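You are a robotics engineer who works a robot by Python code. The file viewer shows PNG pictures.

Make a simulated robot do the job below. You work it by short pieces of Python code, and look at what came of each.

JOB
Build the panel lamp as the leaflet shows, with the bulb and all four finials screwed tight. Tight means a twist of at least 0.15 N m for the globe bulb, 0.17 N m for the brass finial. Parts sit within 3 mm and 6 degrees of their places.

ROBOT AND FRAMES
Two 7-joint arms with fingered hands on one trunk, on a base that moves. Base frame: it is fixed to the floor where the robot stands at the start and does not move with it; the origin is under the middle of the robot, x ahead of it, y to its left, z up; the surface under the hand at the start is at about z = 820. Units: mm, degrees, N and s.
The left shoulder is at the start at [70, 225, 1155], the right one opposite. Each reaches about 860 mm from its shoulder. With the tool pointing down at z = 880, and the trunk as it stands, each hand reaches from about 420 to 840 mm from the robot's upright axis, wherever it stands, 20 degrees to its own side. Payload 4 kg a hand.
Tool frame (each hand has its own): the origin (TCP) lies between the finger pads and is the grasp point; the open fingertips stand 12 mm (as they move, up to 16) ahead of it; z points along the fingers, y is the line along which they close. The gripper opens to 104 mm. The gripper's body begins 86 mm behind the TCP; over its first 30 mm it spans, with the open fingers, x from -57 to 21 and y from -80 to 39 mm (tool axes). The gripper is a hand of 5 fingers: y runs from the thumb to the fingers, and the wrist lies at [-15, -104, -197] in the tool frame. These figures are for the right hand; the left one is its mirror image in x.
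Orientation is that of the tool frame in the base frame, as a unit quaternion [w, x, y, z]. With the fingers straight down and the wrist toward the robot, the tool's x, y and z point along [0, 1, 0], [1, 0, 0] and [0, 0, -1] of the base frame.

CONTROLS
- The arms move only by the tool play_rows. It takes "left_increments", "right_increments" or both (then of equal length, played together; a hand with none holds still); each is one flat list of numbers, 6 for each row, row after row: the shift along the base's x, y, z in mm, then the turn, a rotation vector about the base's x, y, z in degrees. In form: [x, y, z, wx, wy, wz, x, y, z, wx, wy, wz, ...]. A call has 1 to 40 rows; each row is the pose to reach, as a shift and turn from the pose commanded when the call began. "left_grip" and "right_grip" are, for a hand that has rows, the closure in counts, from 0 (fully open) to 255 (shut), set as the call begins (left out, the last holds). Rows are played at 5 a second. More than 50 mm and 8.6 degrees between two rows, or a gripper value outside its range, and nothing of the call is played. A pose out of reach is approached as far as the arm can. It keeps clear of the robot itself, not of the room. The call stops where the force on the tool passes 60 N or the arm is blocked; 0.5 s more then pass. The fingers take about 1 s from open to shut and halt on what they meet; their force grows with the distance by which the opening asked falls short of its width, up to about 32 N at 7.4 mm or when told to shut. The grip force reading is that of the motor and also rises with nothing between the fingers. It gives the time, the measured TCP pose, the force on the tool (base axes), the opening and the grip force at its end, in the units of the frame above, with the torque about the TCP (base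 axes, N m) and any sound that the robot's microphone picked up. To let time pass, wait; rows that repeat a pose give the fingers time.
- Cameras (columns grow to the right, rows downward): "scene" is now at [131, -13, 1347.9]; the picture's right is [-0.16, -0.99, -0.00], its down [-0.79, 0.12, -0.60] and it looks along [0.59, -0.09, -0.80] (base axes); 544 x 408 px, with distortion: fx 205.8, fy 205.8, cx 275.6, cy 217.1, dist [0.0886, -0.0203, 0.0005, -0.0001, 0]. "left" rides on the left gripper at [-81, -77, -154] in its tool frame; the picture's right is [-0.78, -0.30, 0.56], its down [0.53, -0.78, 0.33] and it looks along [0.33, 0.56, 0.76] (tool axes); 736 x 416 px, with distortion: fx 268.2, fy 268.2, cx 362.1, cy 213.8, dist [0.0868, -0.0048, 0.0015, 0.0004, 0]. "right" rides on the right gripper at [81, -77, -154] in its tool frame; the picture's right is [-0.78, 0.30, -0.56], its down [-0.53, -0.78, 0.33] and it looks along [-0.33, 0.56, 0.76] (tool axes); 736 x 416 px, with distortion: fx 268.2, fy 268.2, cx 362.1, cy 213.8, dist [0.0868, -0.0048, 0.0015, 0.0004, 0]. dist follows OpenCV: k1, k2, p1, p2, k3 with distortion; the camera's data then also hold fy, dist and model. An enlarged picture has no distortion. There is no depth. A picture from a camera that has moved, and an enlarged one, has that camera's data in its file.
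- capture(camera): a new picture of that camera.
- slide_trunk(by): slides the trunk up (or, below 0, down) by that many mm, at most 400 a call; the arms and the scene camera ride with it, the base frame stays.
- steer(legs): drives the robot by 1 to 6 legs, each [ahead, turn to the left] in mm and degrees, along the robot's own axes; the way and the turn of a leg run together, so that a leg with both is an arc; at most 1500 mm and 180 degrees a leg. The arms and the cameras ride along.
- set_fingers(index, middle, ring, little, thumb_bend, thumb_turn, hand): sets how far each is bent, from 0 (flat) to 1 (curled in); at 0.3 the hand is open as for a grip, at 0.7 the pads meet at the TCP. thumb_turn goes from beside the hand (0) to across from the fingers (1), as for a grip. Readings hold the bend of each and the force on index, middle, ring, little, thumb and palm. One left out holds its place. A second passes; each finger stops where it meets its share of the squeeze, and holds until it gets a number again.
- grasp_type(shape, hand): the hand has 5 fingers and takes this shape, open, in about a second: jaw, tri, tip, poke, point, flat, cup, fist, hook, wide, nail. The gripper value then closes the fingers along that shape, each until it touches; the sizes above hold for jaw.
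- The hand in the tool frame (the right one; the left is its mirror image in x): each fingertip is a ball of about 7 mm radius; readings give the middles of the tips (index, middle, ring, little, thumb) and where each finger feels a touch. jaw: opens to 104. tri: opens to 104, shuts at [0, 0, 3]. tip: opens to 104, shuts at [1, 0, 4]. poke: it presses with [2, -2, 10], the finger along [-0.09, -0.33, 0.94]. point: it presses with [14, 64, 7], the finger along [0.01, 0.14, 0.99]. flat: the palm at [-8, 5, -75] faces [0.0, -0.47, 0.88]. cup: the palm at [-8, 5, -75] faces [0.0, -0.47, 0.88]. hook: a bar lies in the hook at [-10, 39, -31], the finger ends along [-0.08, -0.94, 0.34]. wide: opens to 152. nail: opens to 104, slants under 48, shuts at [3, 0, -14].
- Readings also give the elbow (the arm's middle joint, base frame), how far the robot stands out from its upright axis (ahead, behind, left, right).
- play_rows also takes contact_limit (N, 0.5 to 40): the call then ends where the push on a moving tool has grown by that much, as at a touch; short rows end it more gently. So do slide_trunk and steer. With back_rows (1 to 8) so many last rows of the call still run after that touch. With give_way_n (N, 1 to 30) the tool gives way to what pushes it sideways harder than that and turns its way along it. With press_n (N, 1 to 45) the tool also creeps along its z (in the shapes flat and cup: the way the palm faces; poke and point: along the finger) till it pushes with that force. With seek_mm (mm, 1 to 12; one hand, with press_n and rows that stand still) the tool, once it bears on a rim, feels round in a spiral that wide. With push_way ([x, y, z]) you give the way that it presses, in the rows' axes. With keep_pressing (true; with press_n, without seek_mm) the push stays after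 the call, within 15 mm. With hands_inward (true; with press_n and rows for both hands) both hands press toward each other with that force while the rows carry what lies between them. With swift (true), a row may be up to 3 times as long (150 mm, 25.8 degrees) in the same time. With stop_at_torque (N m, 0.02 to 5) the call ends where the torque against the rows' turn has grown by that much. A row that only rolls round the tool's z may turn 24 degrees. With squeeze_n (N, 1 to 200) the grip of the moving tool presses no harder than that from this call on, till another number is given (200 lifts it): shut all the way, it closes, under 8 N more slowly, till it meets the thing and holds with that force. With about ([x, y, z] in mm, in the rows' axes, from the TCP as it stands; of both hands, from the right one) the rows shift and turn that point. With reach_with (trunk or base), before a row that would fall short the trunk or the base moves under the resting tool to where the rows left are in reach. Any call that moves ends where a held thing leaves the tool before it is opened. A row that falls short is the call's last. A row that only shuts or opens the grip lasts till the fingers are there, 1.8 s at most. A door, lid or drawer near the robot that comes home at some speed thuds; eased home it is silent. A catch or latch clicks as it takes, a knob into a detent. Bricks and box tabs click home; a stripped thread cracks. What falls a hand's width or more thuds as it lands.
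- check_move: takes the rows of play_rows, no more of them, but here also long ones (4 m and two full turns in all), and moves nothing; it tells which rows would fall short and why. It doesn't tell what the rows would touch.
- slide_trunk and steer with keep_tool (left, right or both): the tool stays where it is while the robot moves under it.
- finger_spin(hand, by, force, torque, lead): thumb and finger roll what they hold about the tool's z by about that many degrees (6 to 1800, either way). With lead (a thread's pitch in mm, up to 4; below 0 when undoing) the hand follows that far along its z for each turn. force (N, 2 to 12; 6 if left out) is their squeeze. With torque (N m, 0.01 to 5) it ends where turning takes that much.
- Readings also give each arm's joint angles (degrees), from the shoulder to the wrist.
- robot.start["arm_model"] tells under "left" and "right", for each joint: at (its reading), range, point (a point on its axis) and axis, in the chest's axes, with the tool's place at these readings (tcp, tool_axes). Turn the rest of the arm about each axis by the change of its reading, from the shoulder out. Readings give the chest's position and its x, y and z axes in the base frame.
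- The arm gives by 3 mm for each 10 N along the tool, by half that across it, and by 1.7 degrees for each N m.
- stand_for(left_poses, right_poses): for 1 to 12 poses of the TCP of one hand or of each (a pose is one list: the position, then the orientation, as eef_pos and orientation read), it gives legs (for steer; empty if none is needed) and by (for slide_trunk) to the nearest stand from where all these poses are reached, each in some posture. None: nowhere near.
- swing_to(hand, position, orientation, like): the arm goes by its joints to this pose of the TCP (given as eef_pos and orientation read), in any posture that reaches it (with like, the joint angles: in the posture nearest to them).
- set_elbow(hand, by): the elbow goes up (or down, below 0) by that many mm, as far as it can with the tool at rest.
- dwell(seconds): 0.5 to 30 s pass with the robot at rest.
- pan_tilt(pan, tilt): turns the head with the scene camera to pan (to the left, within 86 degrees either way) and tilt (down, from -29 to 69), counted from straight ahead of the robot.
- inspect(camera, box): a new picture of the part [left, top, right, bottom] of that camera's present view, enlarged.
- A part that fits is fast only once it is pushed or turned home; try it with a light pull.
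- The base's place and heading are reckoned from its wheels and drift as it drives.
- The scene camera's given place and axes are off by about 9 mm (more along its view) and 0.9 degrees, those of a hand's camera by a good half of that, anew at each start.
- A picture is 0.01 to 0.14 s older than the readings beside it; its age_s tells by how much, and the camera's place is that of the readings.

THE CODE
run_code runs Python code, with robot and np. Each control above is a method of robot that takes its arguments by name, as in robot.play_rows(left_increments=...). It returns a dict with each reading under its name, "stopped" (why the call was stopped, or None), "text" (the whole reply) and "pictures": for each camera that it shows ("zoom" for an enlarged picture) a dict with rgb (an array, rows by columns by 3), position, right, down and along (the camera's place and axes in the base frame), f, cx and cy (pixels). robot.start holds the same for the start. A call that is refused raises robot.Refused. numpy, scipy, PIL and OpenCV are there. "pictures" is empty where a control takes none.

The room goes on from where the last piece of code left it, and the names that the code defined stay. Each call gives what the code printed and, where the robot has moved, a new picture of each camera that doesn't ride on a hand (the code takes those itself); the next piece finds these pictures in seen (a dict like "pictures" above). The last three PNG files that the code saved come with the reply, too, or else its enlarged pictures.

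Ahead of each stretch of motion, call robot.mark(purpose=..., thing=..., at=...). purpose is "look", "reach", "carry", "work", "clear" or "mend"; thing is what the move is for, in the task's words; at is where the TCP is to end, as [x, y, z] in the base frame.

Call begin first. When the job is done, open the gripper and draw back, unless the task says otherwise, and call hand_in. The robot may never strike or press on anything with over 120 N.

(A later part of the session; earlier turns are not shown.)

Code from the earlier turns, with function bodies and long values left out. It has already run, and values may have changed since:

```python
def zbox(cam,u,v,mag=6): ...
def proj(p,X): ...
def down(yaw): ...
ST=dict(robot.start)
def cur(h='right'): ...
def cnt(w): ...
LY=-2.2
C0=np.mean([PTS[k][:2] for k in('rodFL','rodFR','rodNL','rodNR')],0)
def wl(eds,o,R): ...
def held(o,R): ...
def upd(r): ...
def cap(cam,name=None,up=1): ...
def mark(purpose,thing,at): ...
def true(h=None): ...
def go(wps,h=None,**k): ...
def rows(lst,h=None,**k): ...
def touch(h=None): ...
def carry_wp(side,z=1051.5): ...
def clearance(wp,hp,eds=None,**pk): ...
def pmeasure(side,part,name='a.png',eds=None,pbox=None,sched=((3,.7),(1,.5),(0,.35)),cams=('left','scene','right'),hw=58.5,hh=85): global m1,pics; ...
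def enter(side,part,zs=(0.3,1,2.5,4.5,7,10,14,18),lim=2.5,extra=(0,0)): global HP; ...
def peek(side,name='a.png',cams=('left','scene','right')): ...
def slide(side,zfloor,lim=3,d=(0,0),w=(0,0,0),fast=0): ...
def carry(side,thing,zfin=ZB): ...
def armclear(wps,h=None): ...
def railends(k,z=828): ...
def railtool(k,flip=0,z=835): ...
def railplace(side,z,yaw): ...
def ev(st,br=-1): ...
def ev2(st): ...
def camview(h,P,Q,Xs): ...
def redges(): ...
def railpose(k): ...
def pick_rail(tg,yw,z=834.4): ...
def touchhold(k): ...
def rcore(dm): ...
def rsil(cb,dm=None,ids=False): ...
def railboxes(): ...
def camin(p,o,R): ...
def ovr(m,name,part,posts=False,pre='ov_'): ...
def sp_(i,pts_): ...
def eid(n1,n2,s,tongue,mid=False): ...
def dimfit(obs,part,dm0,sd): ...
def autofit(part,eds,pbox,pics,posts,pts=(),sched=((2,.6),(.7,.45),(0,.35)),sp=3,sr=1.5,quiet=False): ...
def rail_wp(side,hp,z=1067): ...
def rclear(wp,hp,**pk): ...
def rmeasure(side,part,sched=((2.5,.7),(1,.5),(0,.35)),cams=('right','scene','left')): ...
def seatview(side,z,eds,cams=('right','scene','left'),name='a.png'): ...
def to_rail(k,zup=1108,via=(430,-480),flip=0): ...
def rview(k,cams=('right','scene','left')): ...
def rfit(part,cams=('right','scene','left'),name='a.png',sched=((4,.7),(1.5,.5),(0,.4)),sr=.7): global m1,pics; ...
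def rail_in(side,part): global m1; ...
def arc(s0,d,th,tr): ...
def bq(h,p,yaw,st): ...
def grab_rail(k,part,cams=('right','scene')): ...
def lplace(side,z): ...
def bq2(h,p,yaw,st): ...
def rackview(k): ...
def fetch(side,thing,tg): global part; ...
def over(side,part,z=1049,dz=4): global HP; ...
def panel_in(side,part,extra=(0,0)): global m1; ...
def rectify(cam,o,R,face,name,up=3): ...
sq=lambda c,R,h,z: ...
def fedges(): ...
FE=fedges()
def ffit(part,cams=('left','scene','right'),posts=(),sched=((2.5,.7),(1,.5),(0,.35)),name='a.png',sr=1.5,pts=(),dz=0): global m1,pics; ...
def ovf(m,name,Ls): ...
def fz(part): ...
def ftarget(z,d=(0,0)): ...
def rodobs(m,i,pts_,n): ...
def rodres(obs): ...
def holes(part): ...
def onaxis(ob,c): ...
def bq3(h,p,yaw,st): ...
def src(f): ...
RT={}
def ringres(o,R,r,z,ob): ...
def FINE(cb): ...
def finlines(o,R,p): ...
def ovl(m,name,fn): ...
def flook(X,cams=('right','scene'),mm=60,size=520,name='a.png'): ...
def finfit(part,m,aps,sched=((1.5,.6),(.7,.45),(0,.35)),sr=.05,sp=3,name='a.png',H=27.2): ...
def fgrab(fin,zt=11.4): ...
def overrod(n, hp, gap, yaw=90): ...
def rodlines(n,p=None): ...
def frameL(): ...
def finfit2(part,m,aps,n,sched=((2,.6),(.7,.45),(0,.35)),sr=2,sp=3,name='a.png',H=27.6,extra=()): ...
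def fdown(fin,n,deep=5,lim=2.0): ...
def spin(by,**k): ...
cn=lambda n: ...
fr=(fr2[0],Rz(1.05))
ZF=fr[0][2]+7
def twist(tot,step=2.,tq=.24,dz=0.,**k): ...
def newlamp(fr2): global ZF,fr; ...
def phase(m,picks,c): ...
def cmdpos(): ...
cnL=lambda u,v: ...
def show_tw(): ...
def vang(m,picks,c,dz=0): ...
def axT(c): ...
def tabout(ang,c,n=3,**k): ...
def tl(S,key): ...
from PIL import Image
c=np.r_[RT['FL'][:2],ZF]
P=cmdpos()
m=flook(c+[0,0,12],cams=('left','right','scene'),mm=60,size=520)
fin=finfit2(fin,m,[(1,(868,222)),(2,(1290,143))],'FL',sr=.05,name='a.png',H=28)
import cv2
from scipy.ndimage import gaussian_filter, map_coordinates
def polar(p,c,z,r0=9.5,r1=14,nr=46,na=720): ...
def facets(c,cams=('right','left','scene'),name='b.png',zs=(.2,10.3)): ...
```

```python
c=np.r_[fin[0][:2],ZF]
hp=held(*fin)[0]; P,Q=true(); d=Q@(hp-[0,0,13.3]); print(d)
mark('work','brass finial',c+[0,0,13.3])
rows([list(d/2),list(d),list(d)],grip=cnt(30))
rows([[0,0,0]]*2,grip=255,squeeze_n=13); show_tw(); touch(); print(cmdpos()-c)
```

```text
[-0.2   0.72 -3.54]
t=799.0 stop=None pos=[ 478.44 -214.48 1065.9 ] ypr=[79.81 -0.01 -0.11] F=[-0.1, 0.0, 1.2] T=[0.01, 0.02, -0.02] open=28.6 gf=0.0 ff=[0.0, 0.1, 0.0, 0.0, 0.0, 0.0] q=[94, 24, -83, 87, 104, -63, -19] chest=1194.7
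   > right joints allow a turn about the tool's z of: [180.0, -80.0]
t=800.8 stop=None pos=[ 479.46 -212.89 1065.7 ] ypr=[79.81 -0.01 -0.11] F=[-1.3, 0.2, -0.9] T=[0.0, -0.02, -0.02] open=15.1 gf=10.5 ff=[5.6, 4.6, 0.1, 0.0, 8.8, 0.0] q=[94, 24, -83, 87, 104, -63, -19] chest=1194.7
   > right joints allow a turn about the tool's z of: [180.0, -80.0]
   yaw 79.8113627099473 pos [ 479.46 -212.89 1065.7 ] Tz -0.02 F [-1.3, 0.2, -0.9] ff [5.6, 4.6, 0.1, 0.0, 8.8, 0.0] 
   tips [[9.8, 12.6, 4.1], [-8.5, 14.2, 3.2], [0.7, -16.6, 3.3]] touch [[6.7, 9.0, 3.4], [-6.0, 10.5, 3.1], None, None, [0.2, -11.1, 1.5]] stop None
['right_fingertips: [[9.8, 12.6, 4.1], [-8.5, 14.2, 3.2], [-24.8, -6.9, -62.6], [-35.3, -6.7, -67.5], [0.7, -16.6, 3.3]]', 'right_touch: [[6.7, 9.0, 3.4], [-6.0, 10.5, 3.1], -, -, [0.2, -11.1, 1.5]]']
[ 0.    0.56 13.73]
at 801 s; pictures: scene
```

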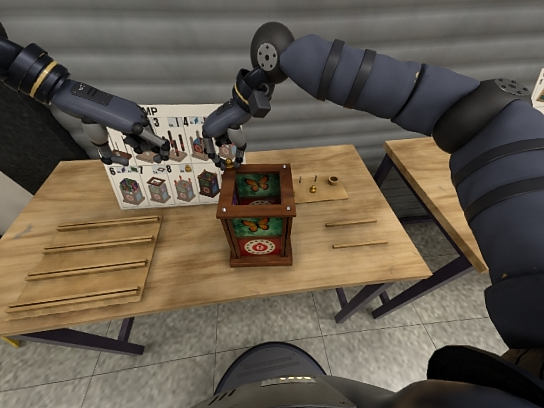

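```python
r=rows([[0,0,0,0,0,-a] for a in (0,10,26,42,58,66)],stop_at_torque=0.2); show_tw(); print(cmdpos()-c)
m=flook(c+[0,0,12],cams=('left','right','scene'),mm=60,size=520)
```

```text
t=802.5 stop=None pos=[ 479.4  -208.89 1073.  ] ypr=[14.19  0.47 -0.52] F=[-0.8, 4.7, 4.2] T=[0.07, -0.07, 0.05] open=11.2 gf=13.2 ff=[3.2, 10.0, 0.1, 0.1, 11.4, 0.1] q=[107, 19, -96, 102, 70, -73, 74] chest=1192.6
   > right joints allow a turn about the tool's z of: [120.0, -150.0]
   yaw 14.191949992675264 pos [ 479.4  -208.89 1073.  ] Tz 0.05 F [-0.8, 4.7, 4.2] ff [3.2, 10.0, 0.1, 0.1, 11.4, 0.1] 
   tips [[8.3, 5.5, 3.4], [-9.2, 13.8, 2.6], [2.9, -11.8, 2.3]] touch [[5.2, 3.7, 7.4], [-7.6, 9.4, 10.0], None, None, [1.8, -8.1, 2.7]] stop None
[-0.05  1.17 13.65]
at 802 s; pictures: scene, a.png
```

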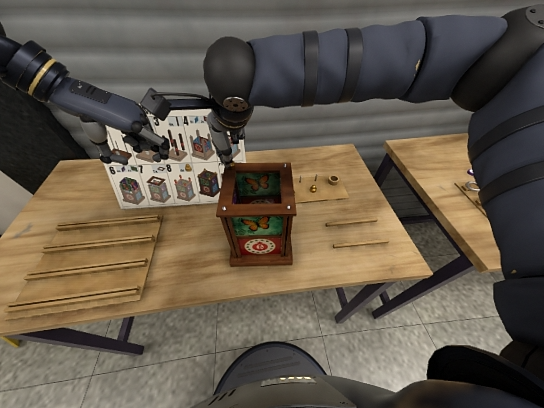

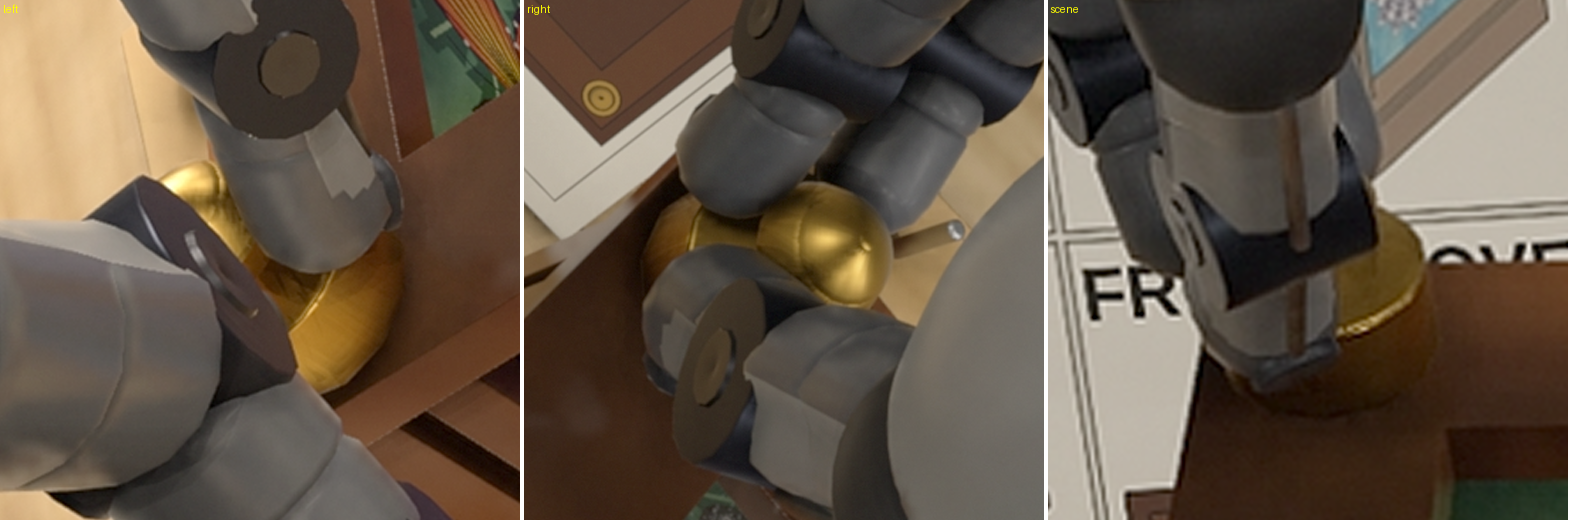

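```python
fr2=ffit(fr,name='c.png')
facets(c)
```

```text
lamp [ 405.94 -268.78] -7.67 posts {'FL': [-0.0, -0.0, -0.0], 'FR': [0.0, 0.0, -0.0], 'NL': [0.0, -0.0, 0.0], 'NR': [-0.0, -0.0, -0.0]} 
 views [('left', [-0.58, 1.15, 0.34, -0.06, 0.03, -0.03]), ('right', [0.62, 0.04, -0.07, -0.01, -0.01, 0.02]), ('scene', [-0.0, -0.07, -0.02, 0.0, -0.0, -0.0])]
 edges {('left', 'part'): (580, 0.05), ('right', 'part'): (139, 0.06), ('scene', 'part'): (752, 0.12)}
frame [ 405.87 -270.01 1046.43] [-0.04  0.03 -7.96] hold [-40.62 -86.92  24.21]
part in lamp [   0.09   -1.24 1046.43] rot [-0.04  0.03 -0.29]
at 802 s; pictures: c.png, ov_c.png, b.png
```

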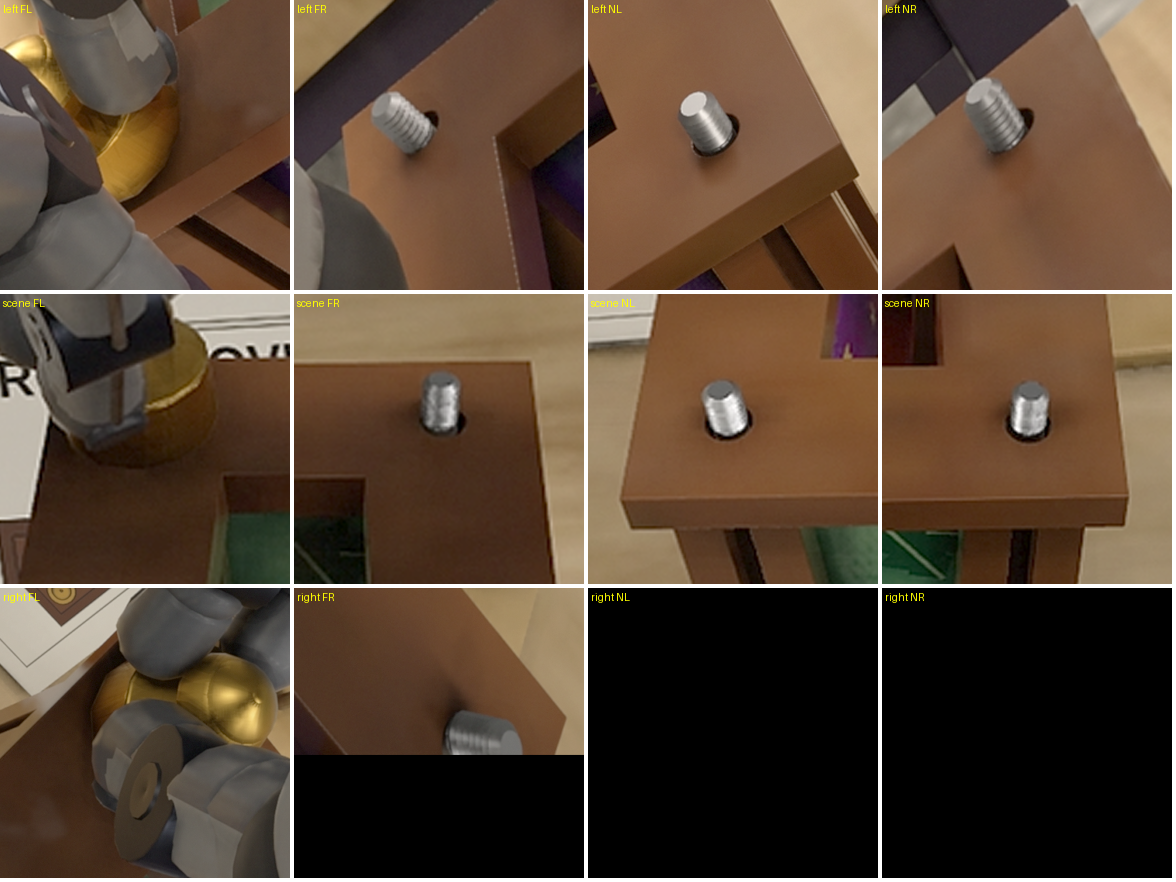

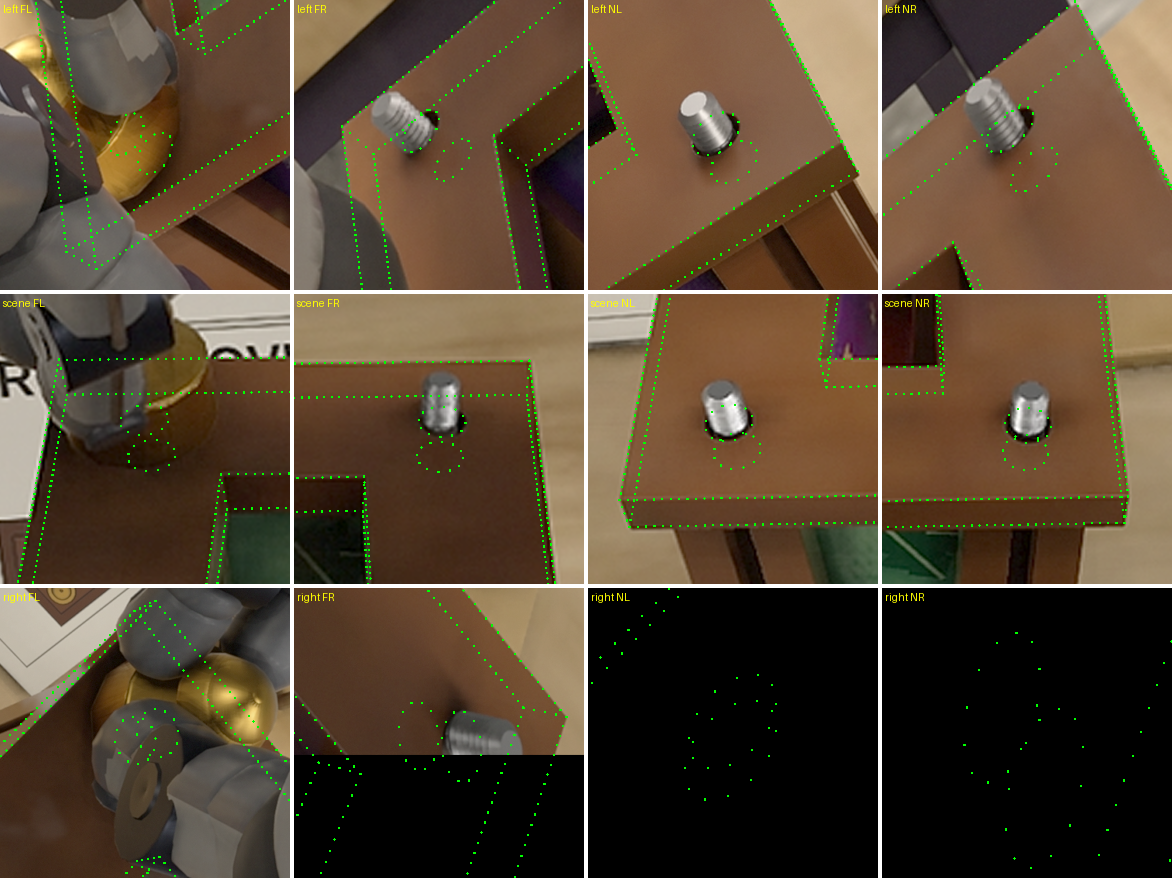

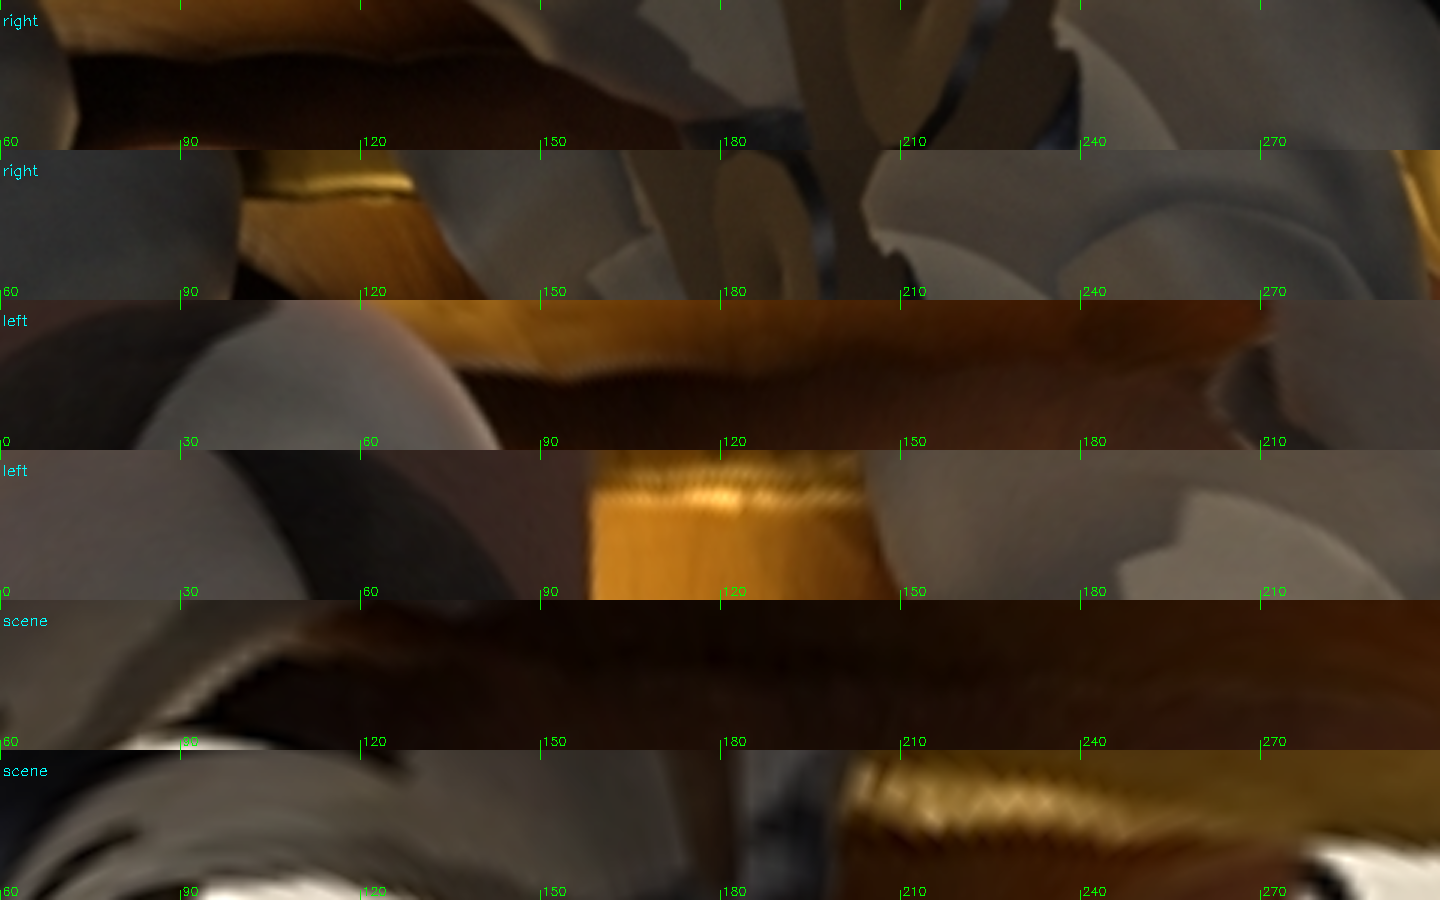

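```python
Pl,Ql=true('left'); print(Pl,ST['left_fingertips'])
m=flook(Pl+Ql@[0,0,-14],cams=('left','right','scene'),mm=100,size=520)
for cam in('left','right','scene'):
    f=cap(cam); print(cam,proj(f,Pl+Ql@[0,0,-14]),(Ql.T@(f['position']-Pl)).round())
```

```text
[ 439.26  -57.77 1107.16] [[-1.2, 27.6, -14.3], [9.0, -4.2, -47.7], [25.0, -7.6, -55.0], [36.7, -8.3, -62.3], [-0.8, -29.6, -15.4]]
left [349.53 265.78] [ -81.  -76. -154.]
right [23.37 10.21] [ -55.   93. -118.]
scene [140.  159.1] [-368.  193. -279.]
at 802 s; pictures: a.png
```

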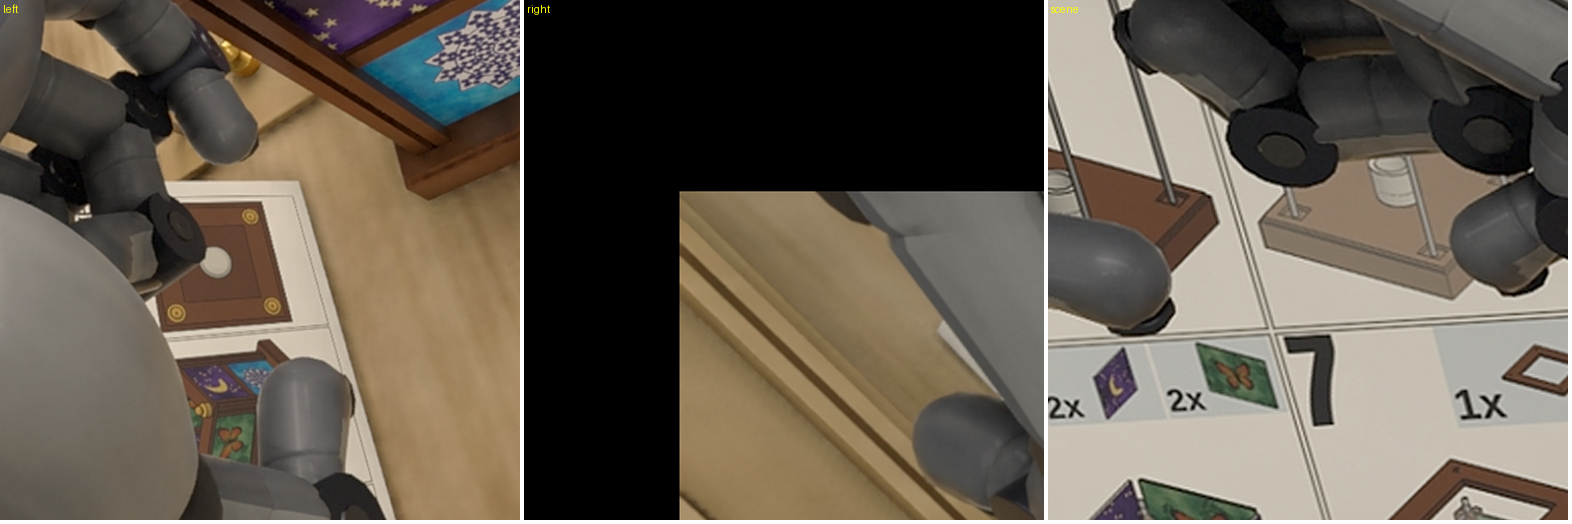

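```python
r=rows([[0,-1,0],[0,-2,0],[0,-2,0],[0,-2,0]],press_n=28,keep_pressing=True); show_tw(); print(cmdpos()-c,cur('right')[0]-c)
m=flook(c+[0,0,12],cams=('left','right','scene'),mm=60,size=520)
```

```text
t=803.4 stop=None pos=[ 479.9 -209.3 1071.1] ypr=[14.12  0.83 -1.53] F=[-0.3, 5.2, 26.2] T=[0.07, -0.13, 0.04] open=9.2 gf=13.0 ff=[9.9, 16.5, 0.0, 0.0, 19.7, 0.1] q=[106, 19, -96, 102, 68, -73, 74] chest=1192.9
   > right joints allow a turn about the tool's z of: [120.0, -150.0]
   yaw 14.1220600531672 pos [ 479.9 -209.3 1071.1] Tz 0.04 F [-0.3, 5.2, 26.2] ff [9.9, 16.5, 0.0, 0.0, 19.7, 0.1] 
   tips [[8.1, 4.0, 2.5], [-9.2, 11.5, 3.1], [3.9, -11.6, 2.2]] touch [[5.8, 3.4, 7.2], [-6.3, 9.2, 8.8], None, None, [2.3, -8.7, 3.9]] stop None
[ 0.94 -0.44 -1.39] [ 0.45  4.36 17.55]
at 803 s; pictures: scene, a.png
```

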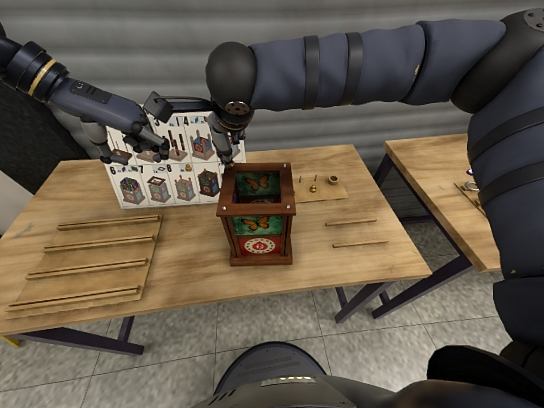

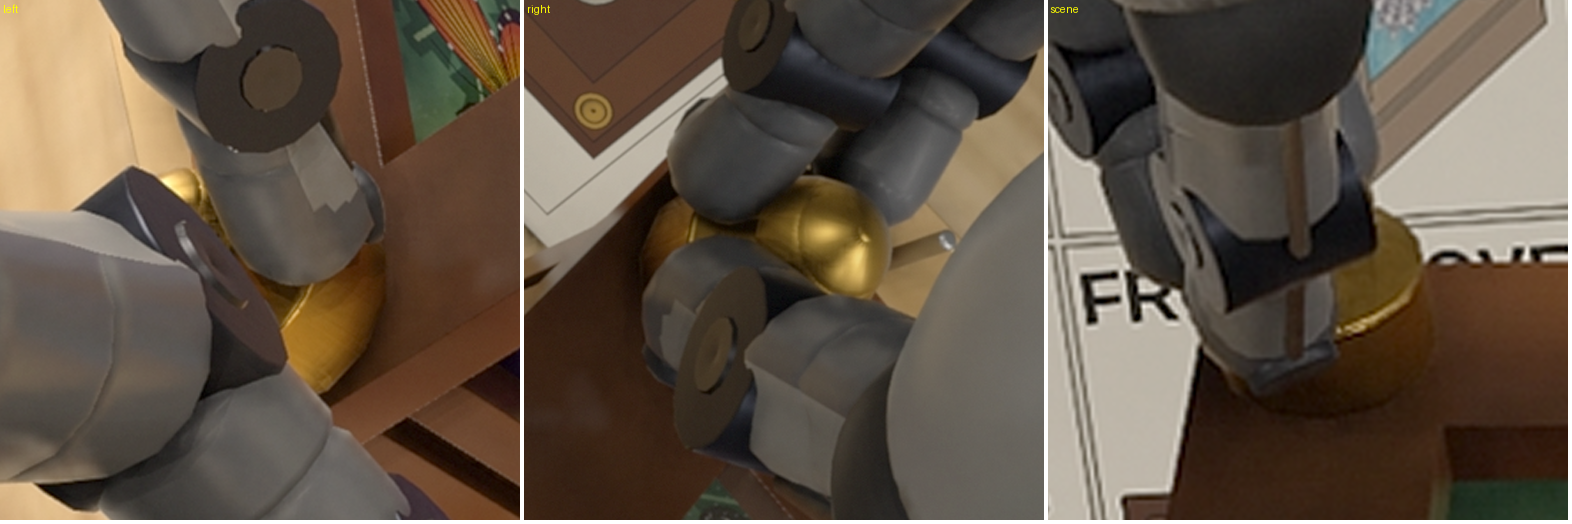

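```python
r=rows([[0,-1,0,0,0,-14],[0,-2,0,0,0,-30],[0,-2,0,0,0,-42]],press_n=28,stop_at_torque=0.18); show_tw(); print(cmdpos()-c,cur('right')[0]-c, axT(c))
m=flook(c+[0,0,12],cams=('left','right','scene'),mm=60,size=520)
facets(c)
```

```text
t=804.9 stop=stopped in row 3 (right hand): the torque grew by the amount asked; the commanded pose is now the measured one pos=[ 482.98 -210.84 1073.9 ] ypr=[-22.11   1.3   -2.16] F=[-1.9, 3.6, 3.3] T=[0.03, 0.01, 0.01] open=8.7 gf=6.9 ff=[0.3, 2.8, 0.0, 0.1, 7.3, 0.1] q=[107, 8, -96, 94, 69, -95, 107] chest=1192.8
   > right joints allow a turn about the tool's z of: [90.0, -190.0]
   > stopped in row 3 (right hand): the torque grew by the amount asked; the commanded pose is now the measured one
   yaw -22.114332802730274 pos [ 482.98 -210.84 1073.9 ] Tz 0.01 F [-1.9, 3.6, 3.3] ff [0.3, 2.8, 0.0, 0.1, 7.3, 0.1] 
   tips [[7.8, 4.4, 3.5], [-7.8, 10.9, 2.6], [2.1, -15.5, 2.7]] touch [[2.5, 2.4, 1.7], [-5.0, 7.3, 8.6], None, None, [-0.3, -10.8, 3.2]] stop stopped in row 3 (right hand): the torque grew by the amount asked; the commanded pose is now the measured one
[ 5.39  3.3  15.76] [ 3.53  2.82 20.35] 0.028
at 805 s; pictures: scene, a.png, b.png
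```

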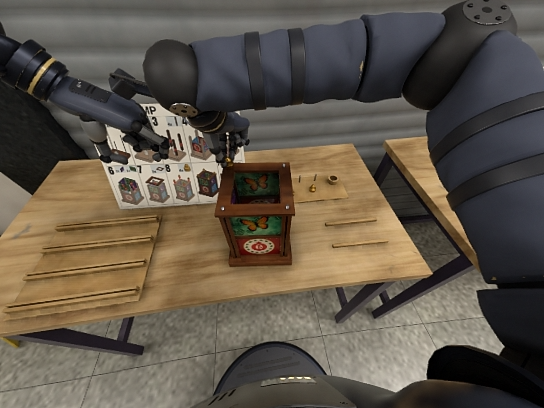

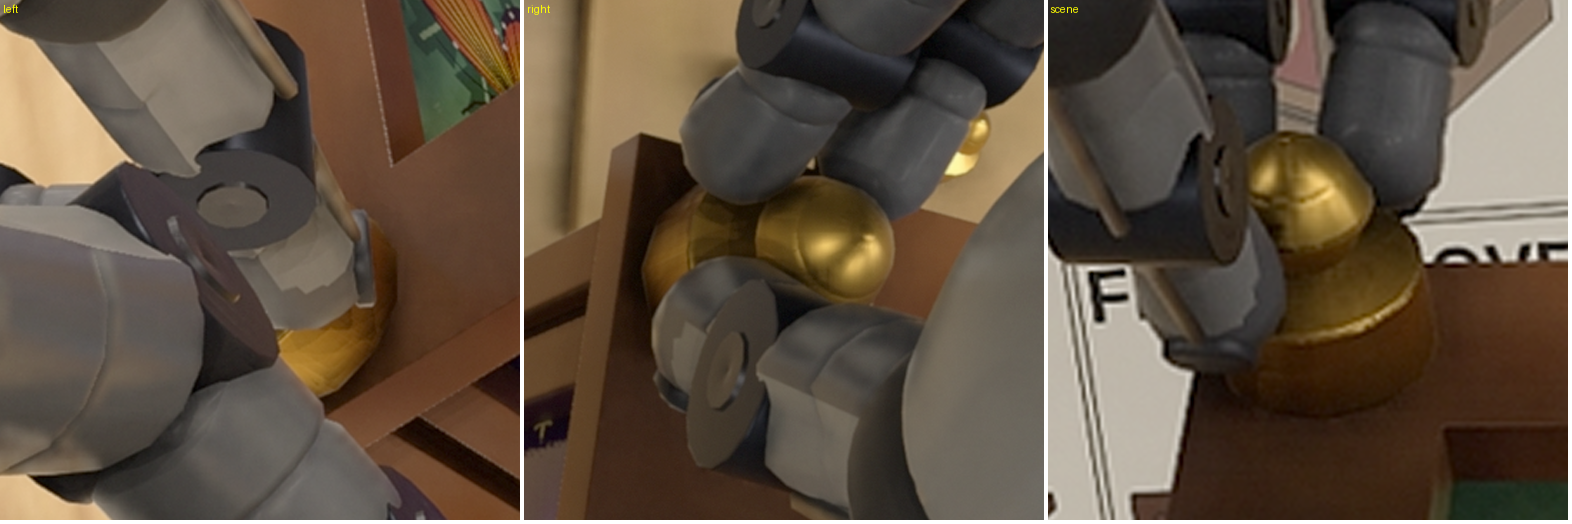

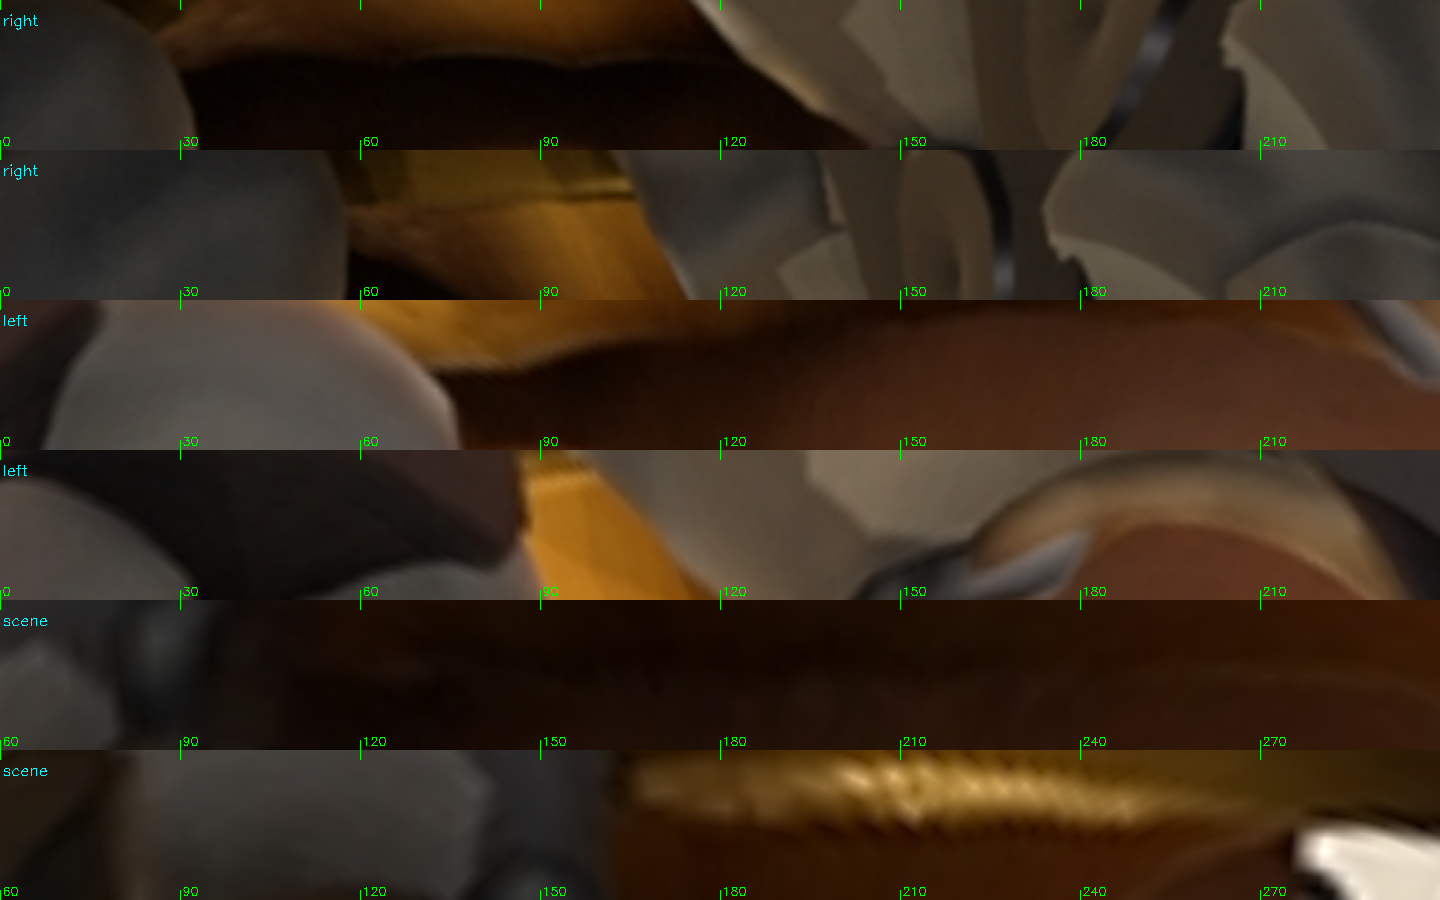

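```python
mark('clear','brass finial',c+[0,0,40])
rows([[0,0,0],[-1,-1,2],[-3,-2,8],[-4,-3,18],[-4,-3,24]],grip=cnt(44))
fr2=ffit(fr,name='c.png'); newlamp(fr2); print(LY,C0,RT)
c=np.r_[RT['FL'][:2],ZF]
m=flook(c+[0,0,12],cams=('left','right','scene'),mm=60,size=520)
```

```text
t=808.6 stop=None pos=[ 480.13 -215.   1093.9 ] ypr=[-22.27   1.14  -1.72] F=[0.1, 0.3, 0.5] T=[-0.01, -0.01, -0.01] open=43.0 gf=0.1 ff=[0.0, 0.1, 0.0, 0.0, 0.0, 0.0] q=[108, 9, -94, 95, 71, -97, 106] chest=1193.0
   > right joints allow a turn about the tool's z of: [80.0, -190.0]
lamp [ 405.94 -268.78] -7.67 posts {'FL': [-0.0, -0.0, -0.0], 'FR': [0.0, 0.0, -0.0], 'NL': [0.0, -0.0, 0.0], 'NR': [-0.0, -0.0, -0.0]} 
 views [('left', [-0.78, 1.51, -1.33, 0.03, 0.05, -0.03]), ('right', [1.43, 0.41, -0.26, -0.01, -0.01, -0.0]), ('scene', [-0.04, -0.12, 0.1, -0.01, -0.0, -0.0])]
 edges {('left', 'part'): (601, 0.07), ('right', 'part'): (134, 0.09), ('scene', 'part'): (785, 0.12)}
frame [ 405.78 -269.85 1046.74] [-0.12  0.04 -7.96] hold [-80.71 -49.5   43.1 ]
part in lamp [  -0.02   -1.08 1046.74] rot [-0.12  0.03 -0.28]
-7.872998458658226 [ 406.08 -268.89] {'FL': array([ 479.58, -213.68, 1061.  ]), 'FR': array([ 461.51, -342.4 , 1061.  ]), 'NL': array([ 350.82, -195.72, 1061.  ]), 'NR': array([ 332.89, -324.51, 1061.  ])}
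at 809 s; pictures: scene, c.png, ov_c.png, a.png
```

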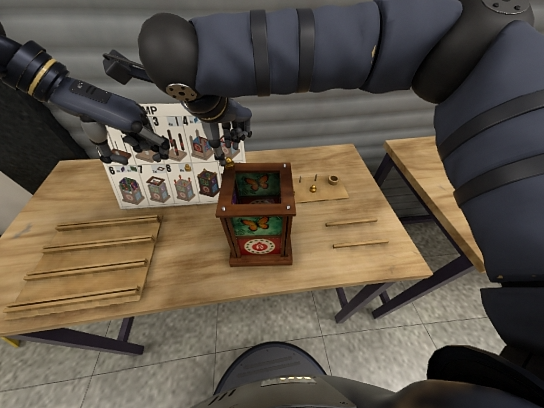

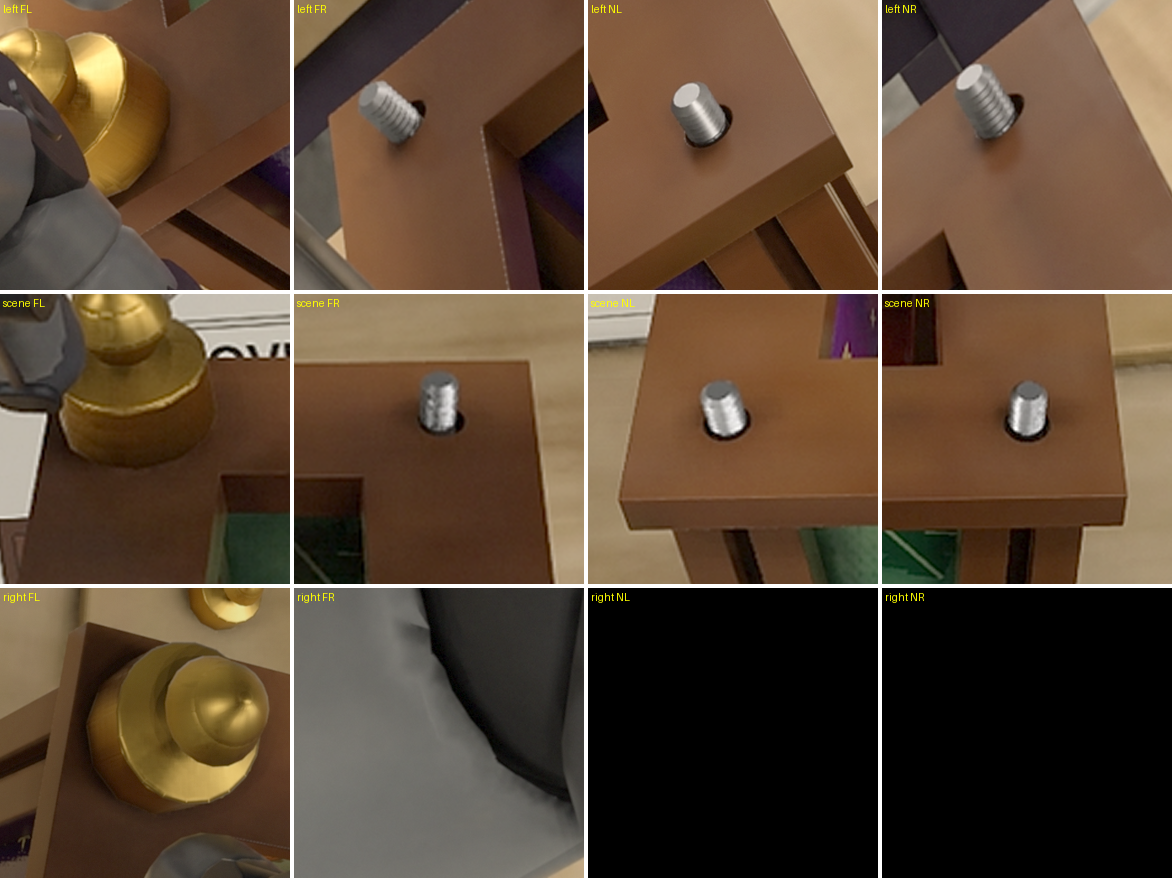

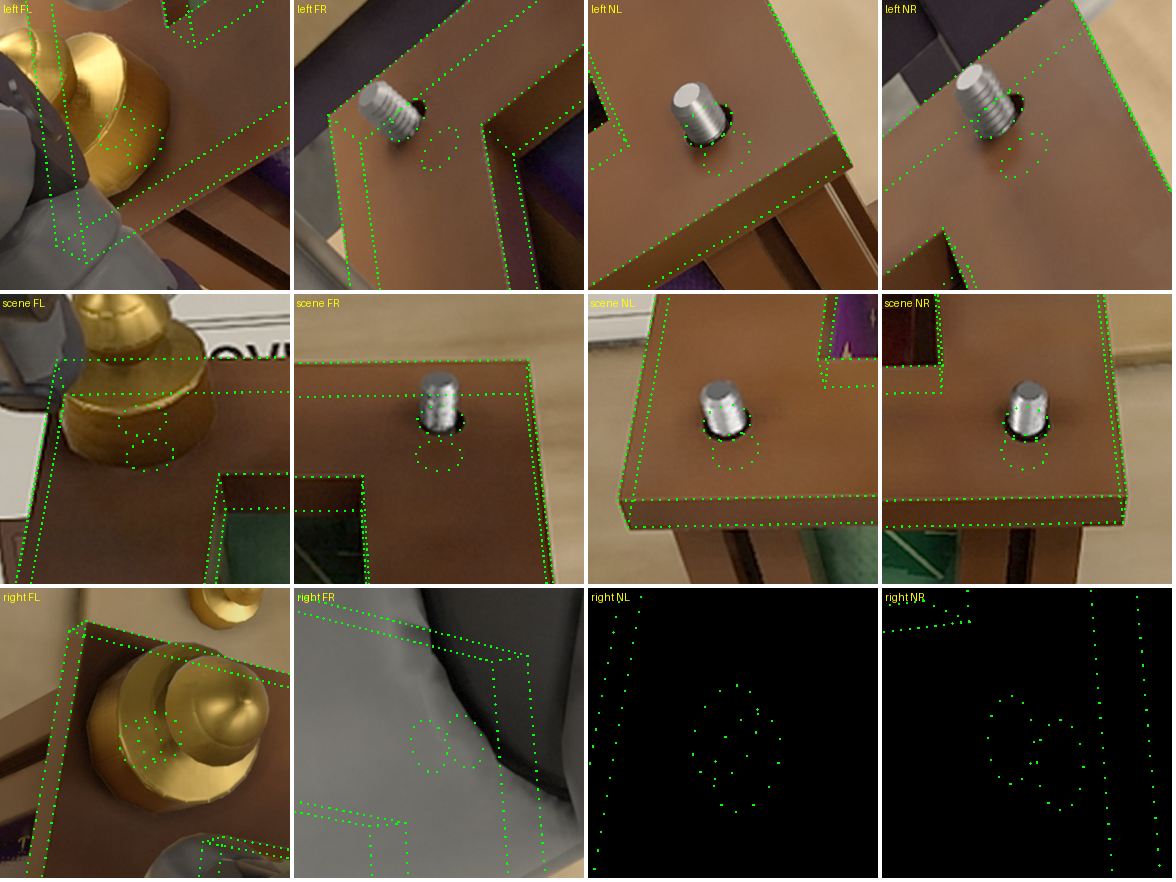

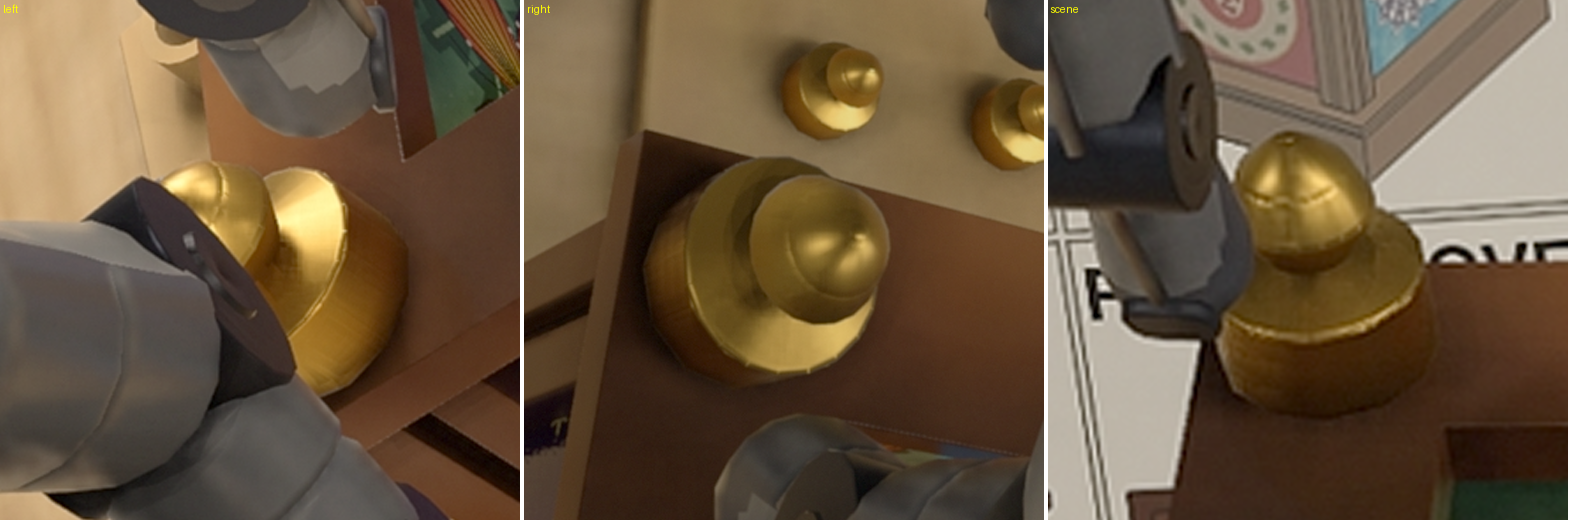

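```python
fin=finfit2((c,np.eye(3)),m,[(1,(857,240)),(2,(1289,141))],'FL',sr=.05,name='a.png',H=28)
facets(np.r_[fin[0][:2],ZF])
```

```text
lamp [ 406.08 -268.89] -7.87 posts {'FL': [-0.0, -0.0, -0.0], 'FR': [0.0, 0.0, -0.0], 'NL': [0.0, -0.0, 0.0], 'NR': [-0.0, -0.0, -0.0]} 
 views [('left', [-0.88, 1.23, -1.54, 0.06, 0.03, -0.02]), ('right', [1.36, 0.53, 0.0, 0.0, 0.01, -0.0]), ('scene', [-0.12, -0.1, 0.02, -0.0, -0.0, -0.01])]
 pts res [0.83 0.49]
 edges {('left', 'part'): (35, 0.07), ('left', 'lamp'): (449, 0.06), ('right', 'part'): (87, 0.16), ('right', 'lamp'): (87, 0.06), ('scene', 'part'): (24, 0.2), ('scene', 'lamp'): (567, 0.13)}
finial [ 479.58 -214.27 1053.32] from rod tip [-0.   -0.59 -7.68] tilt [-0.  0.] in tool [-1.34 -1.87 40.12] TCP [ 480.65 -214.58 1093.49]
at 809 s; pictures: ov_a.png, b.png
```

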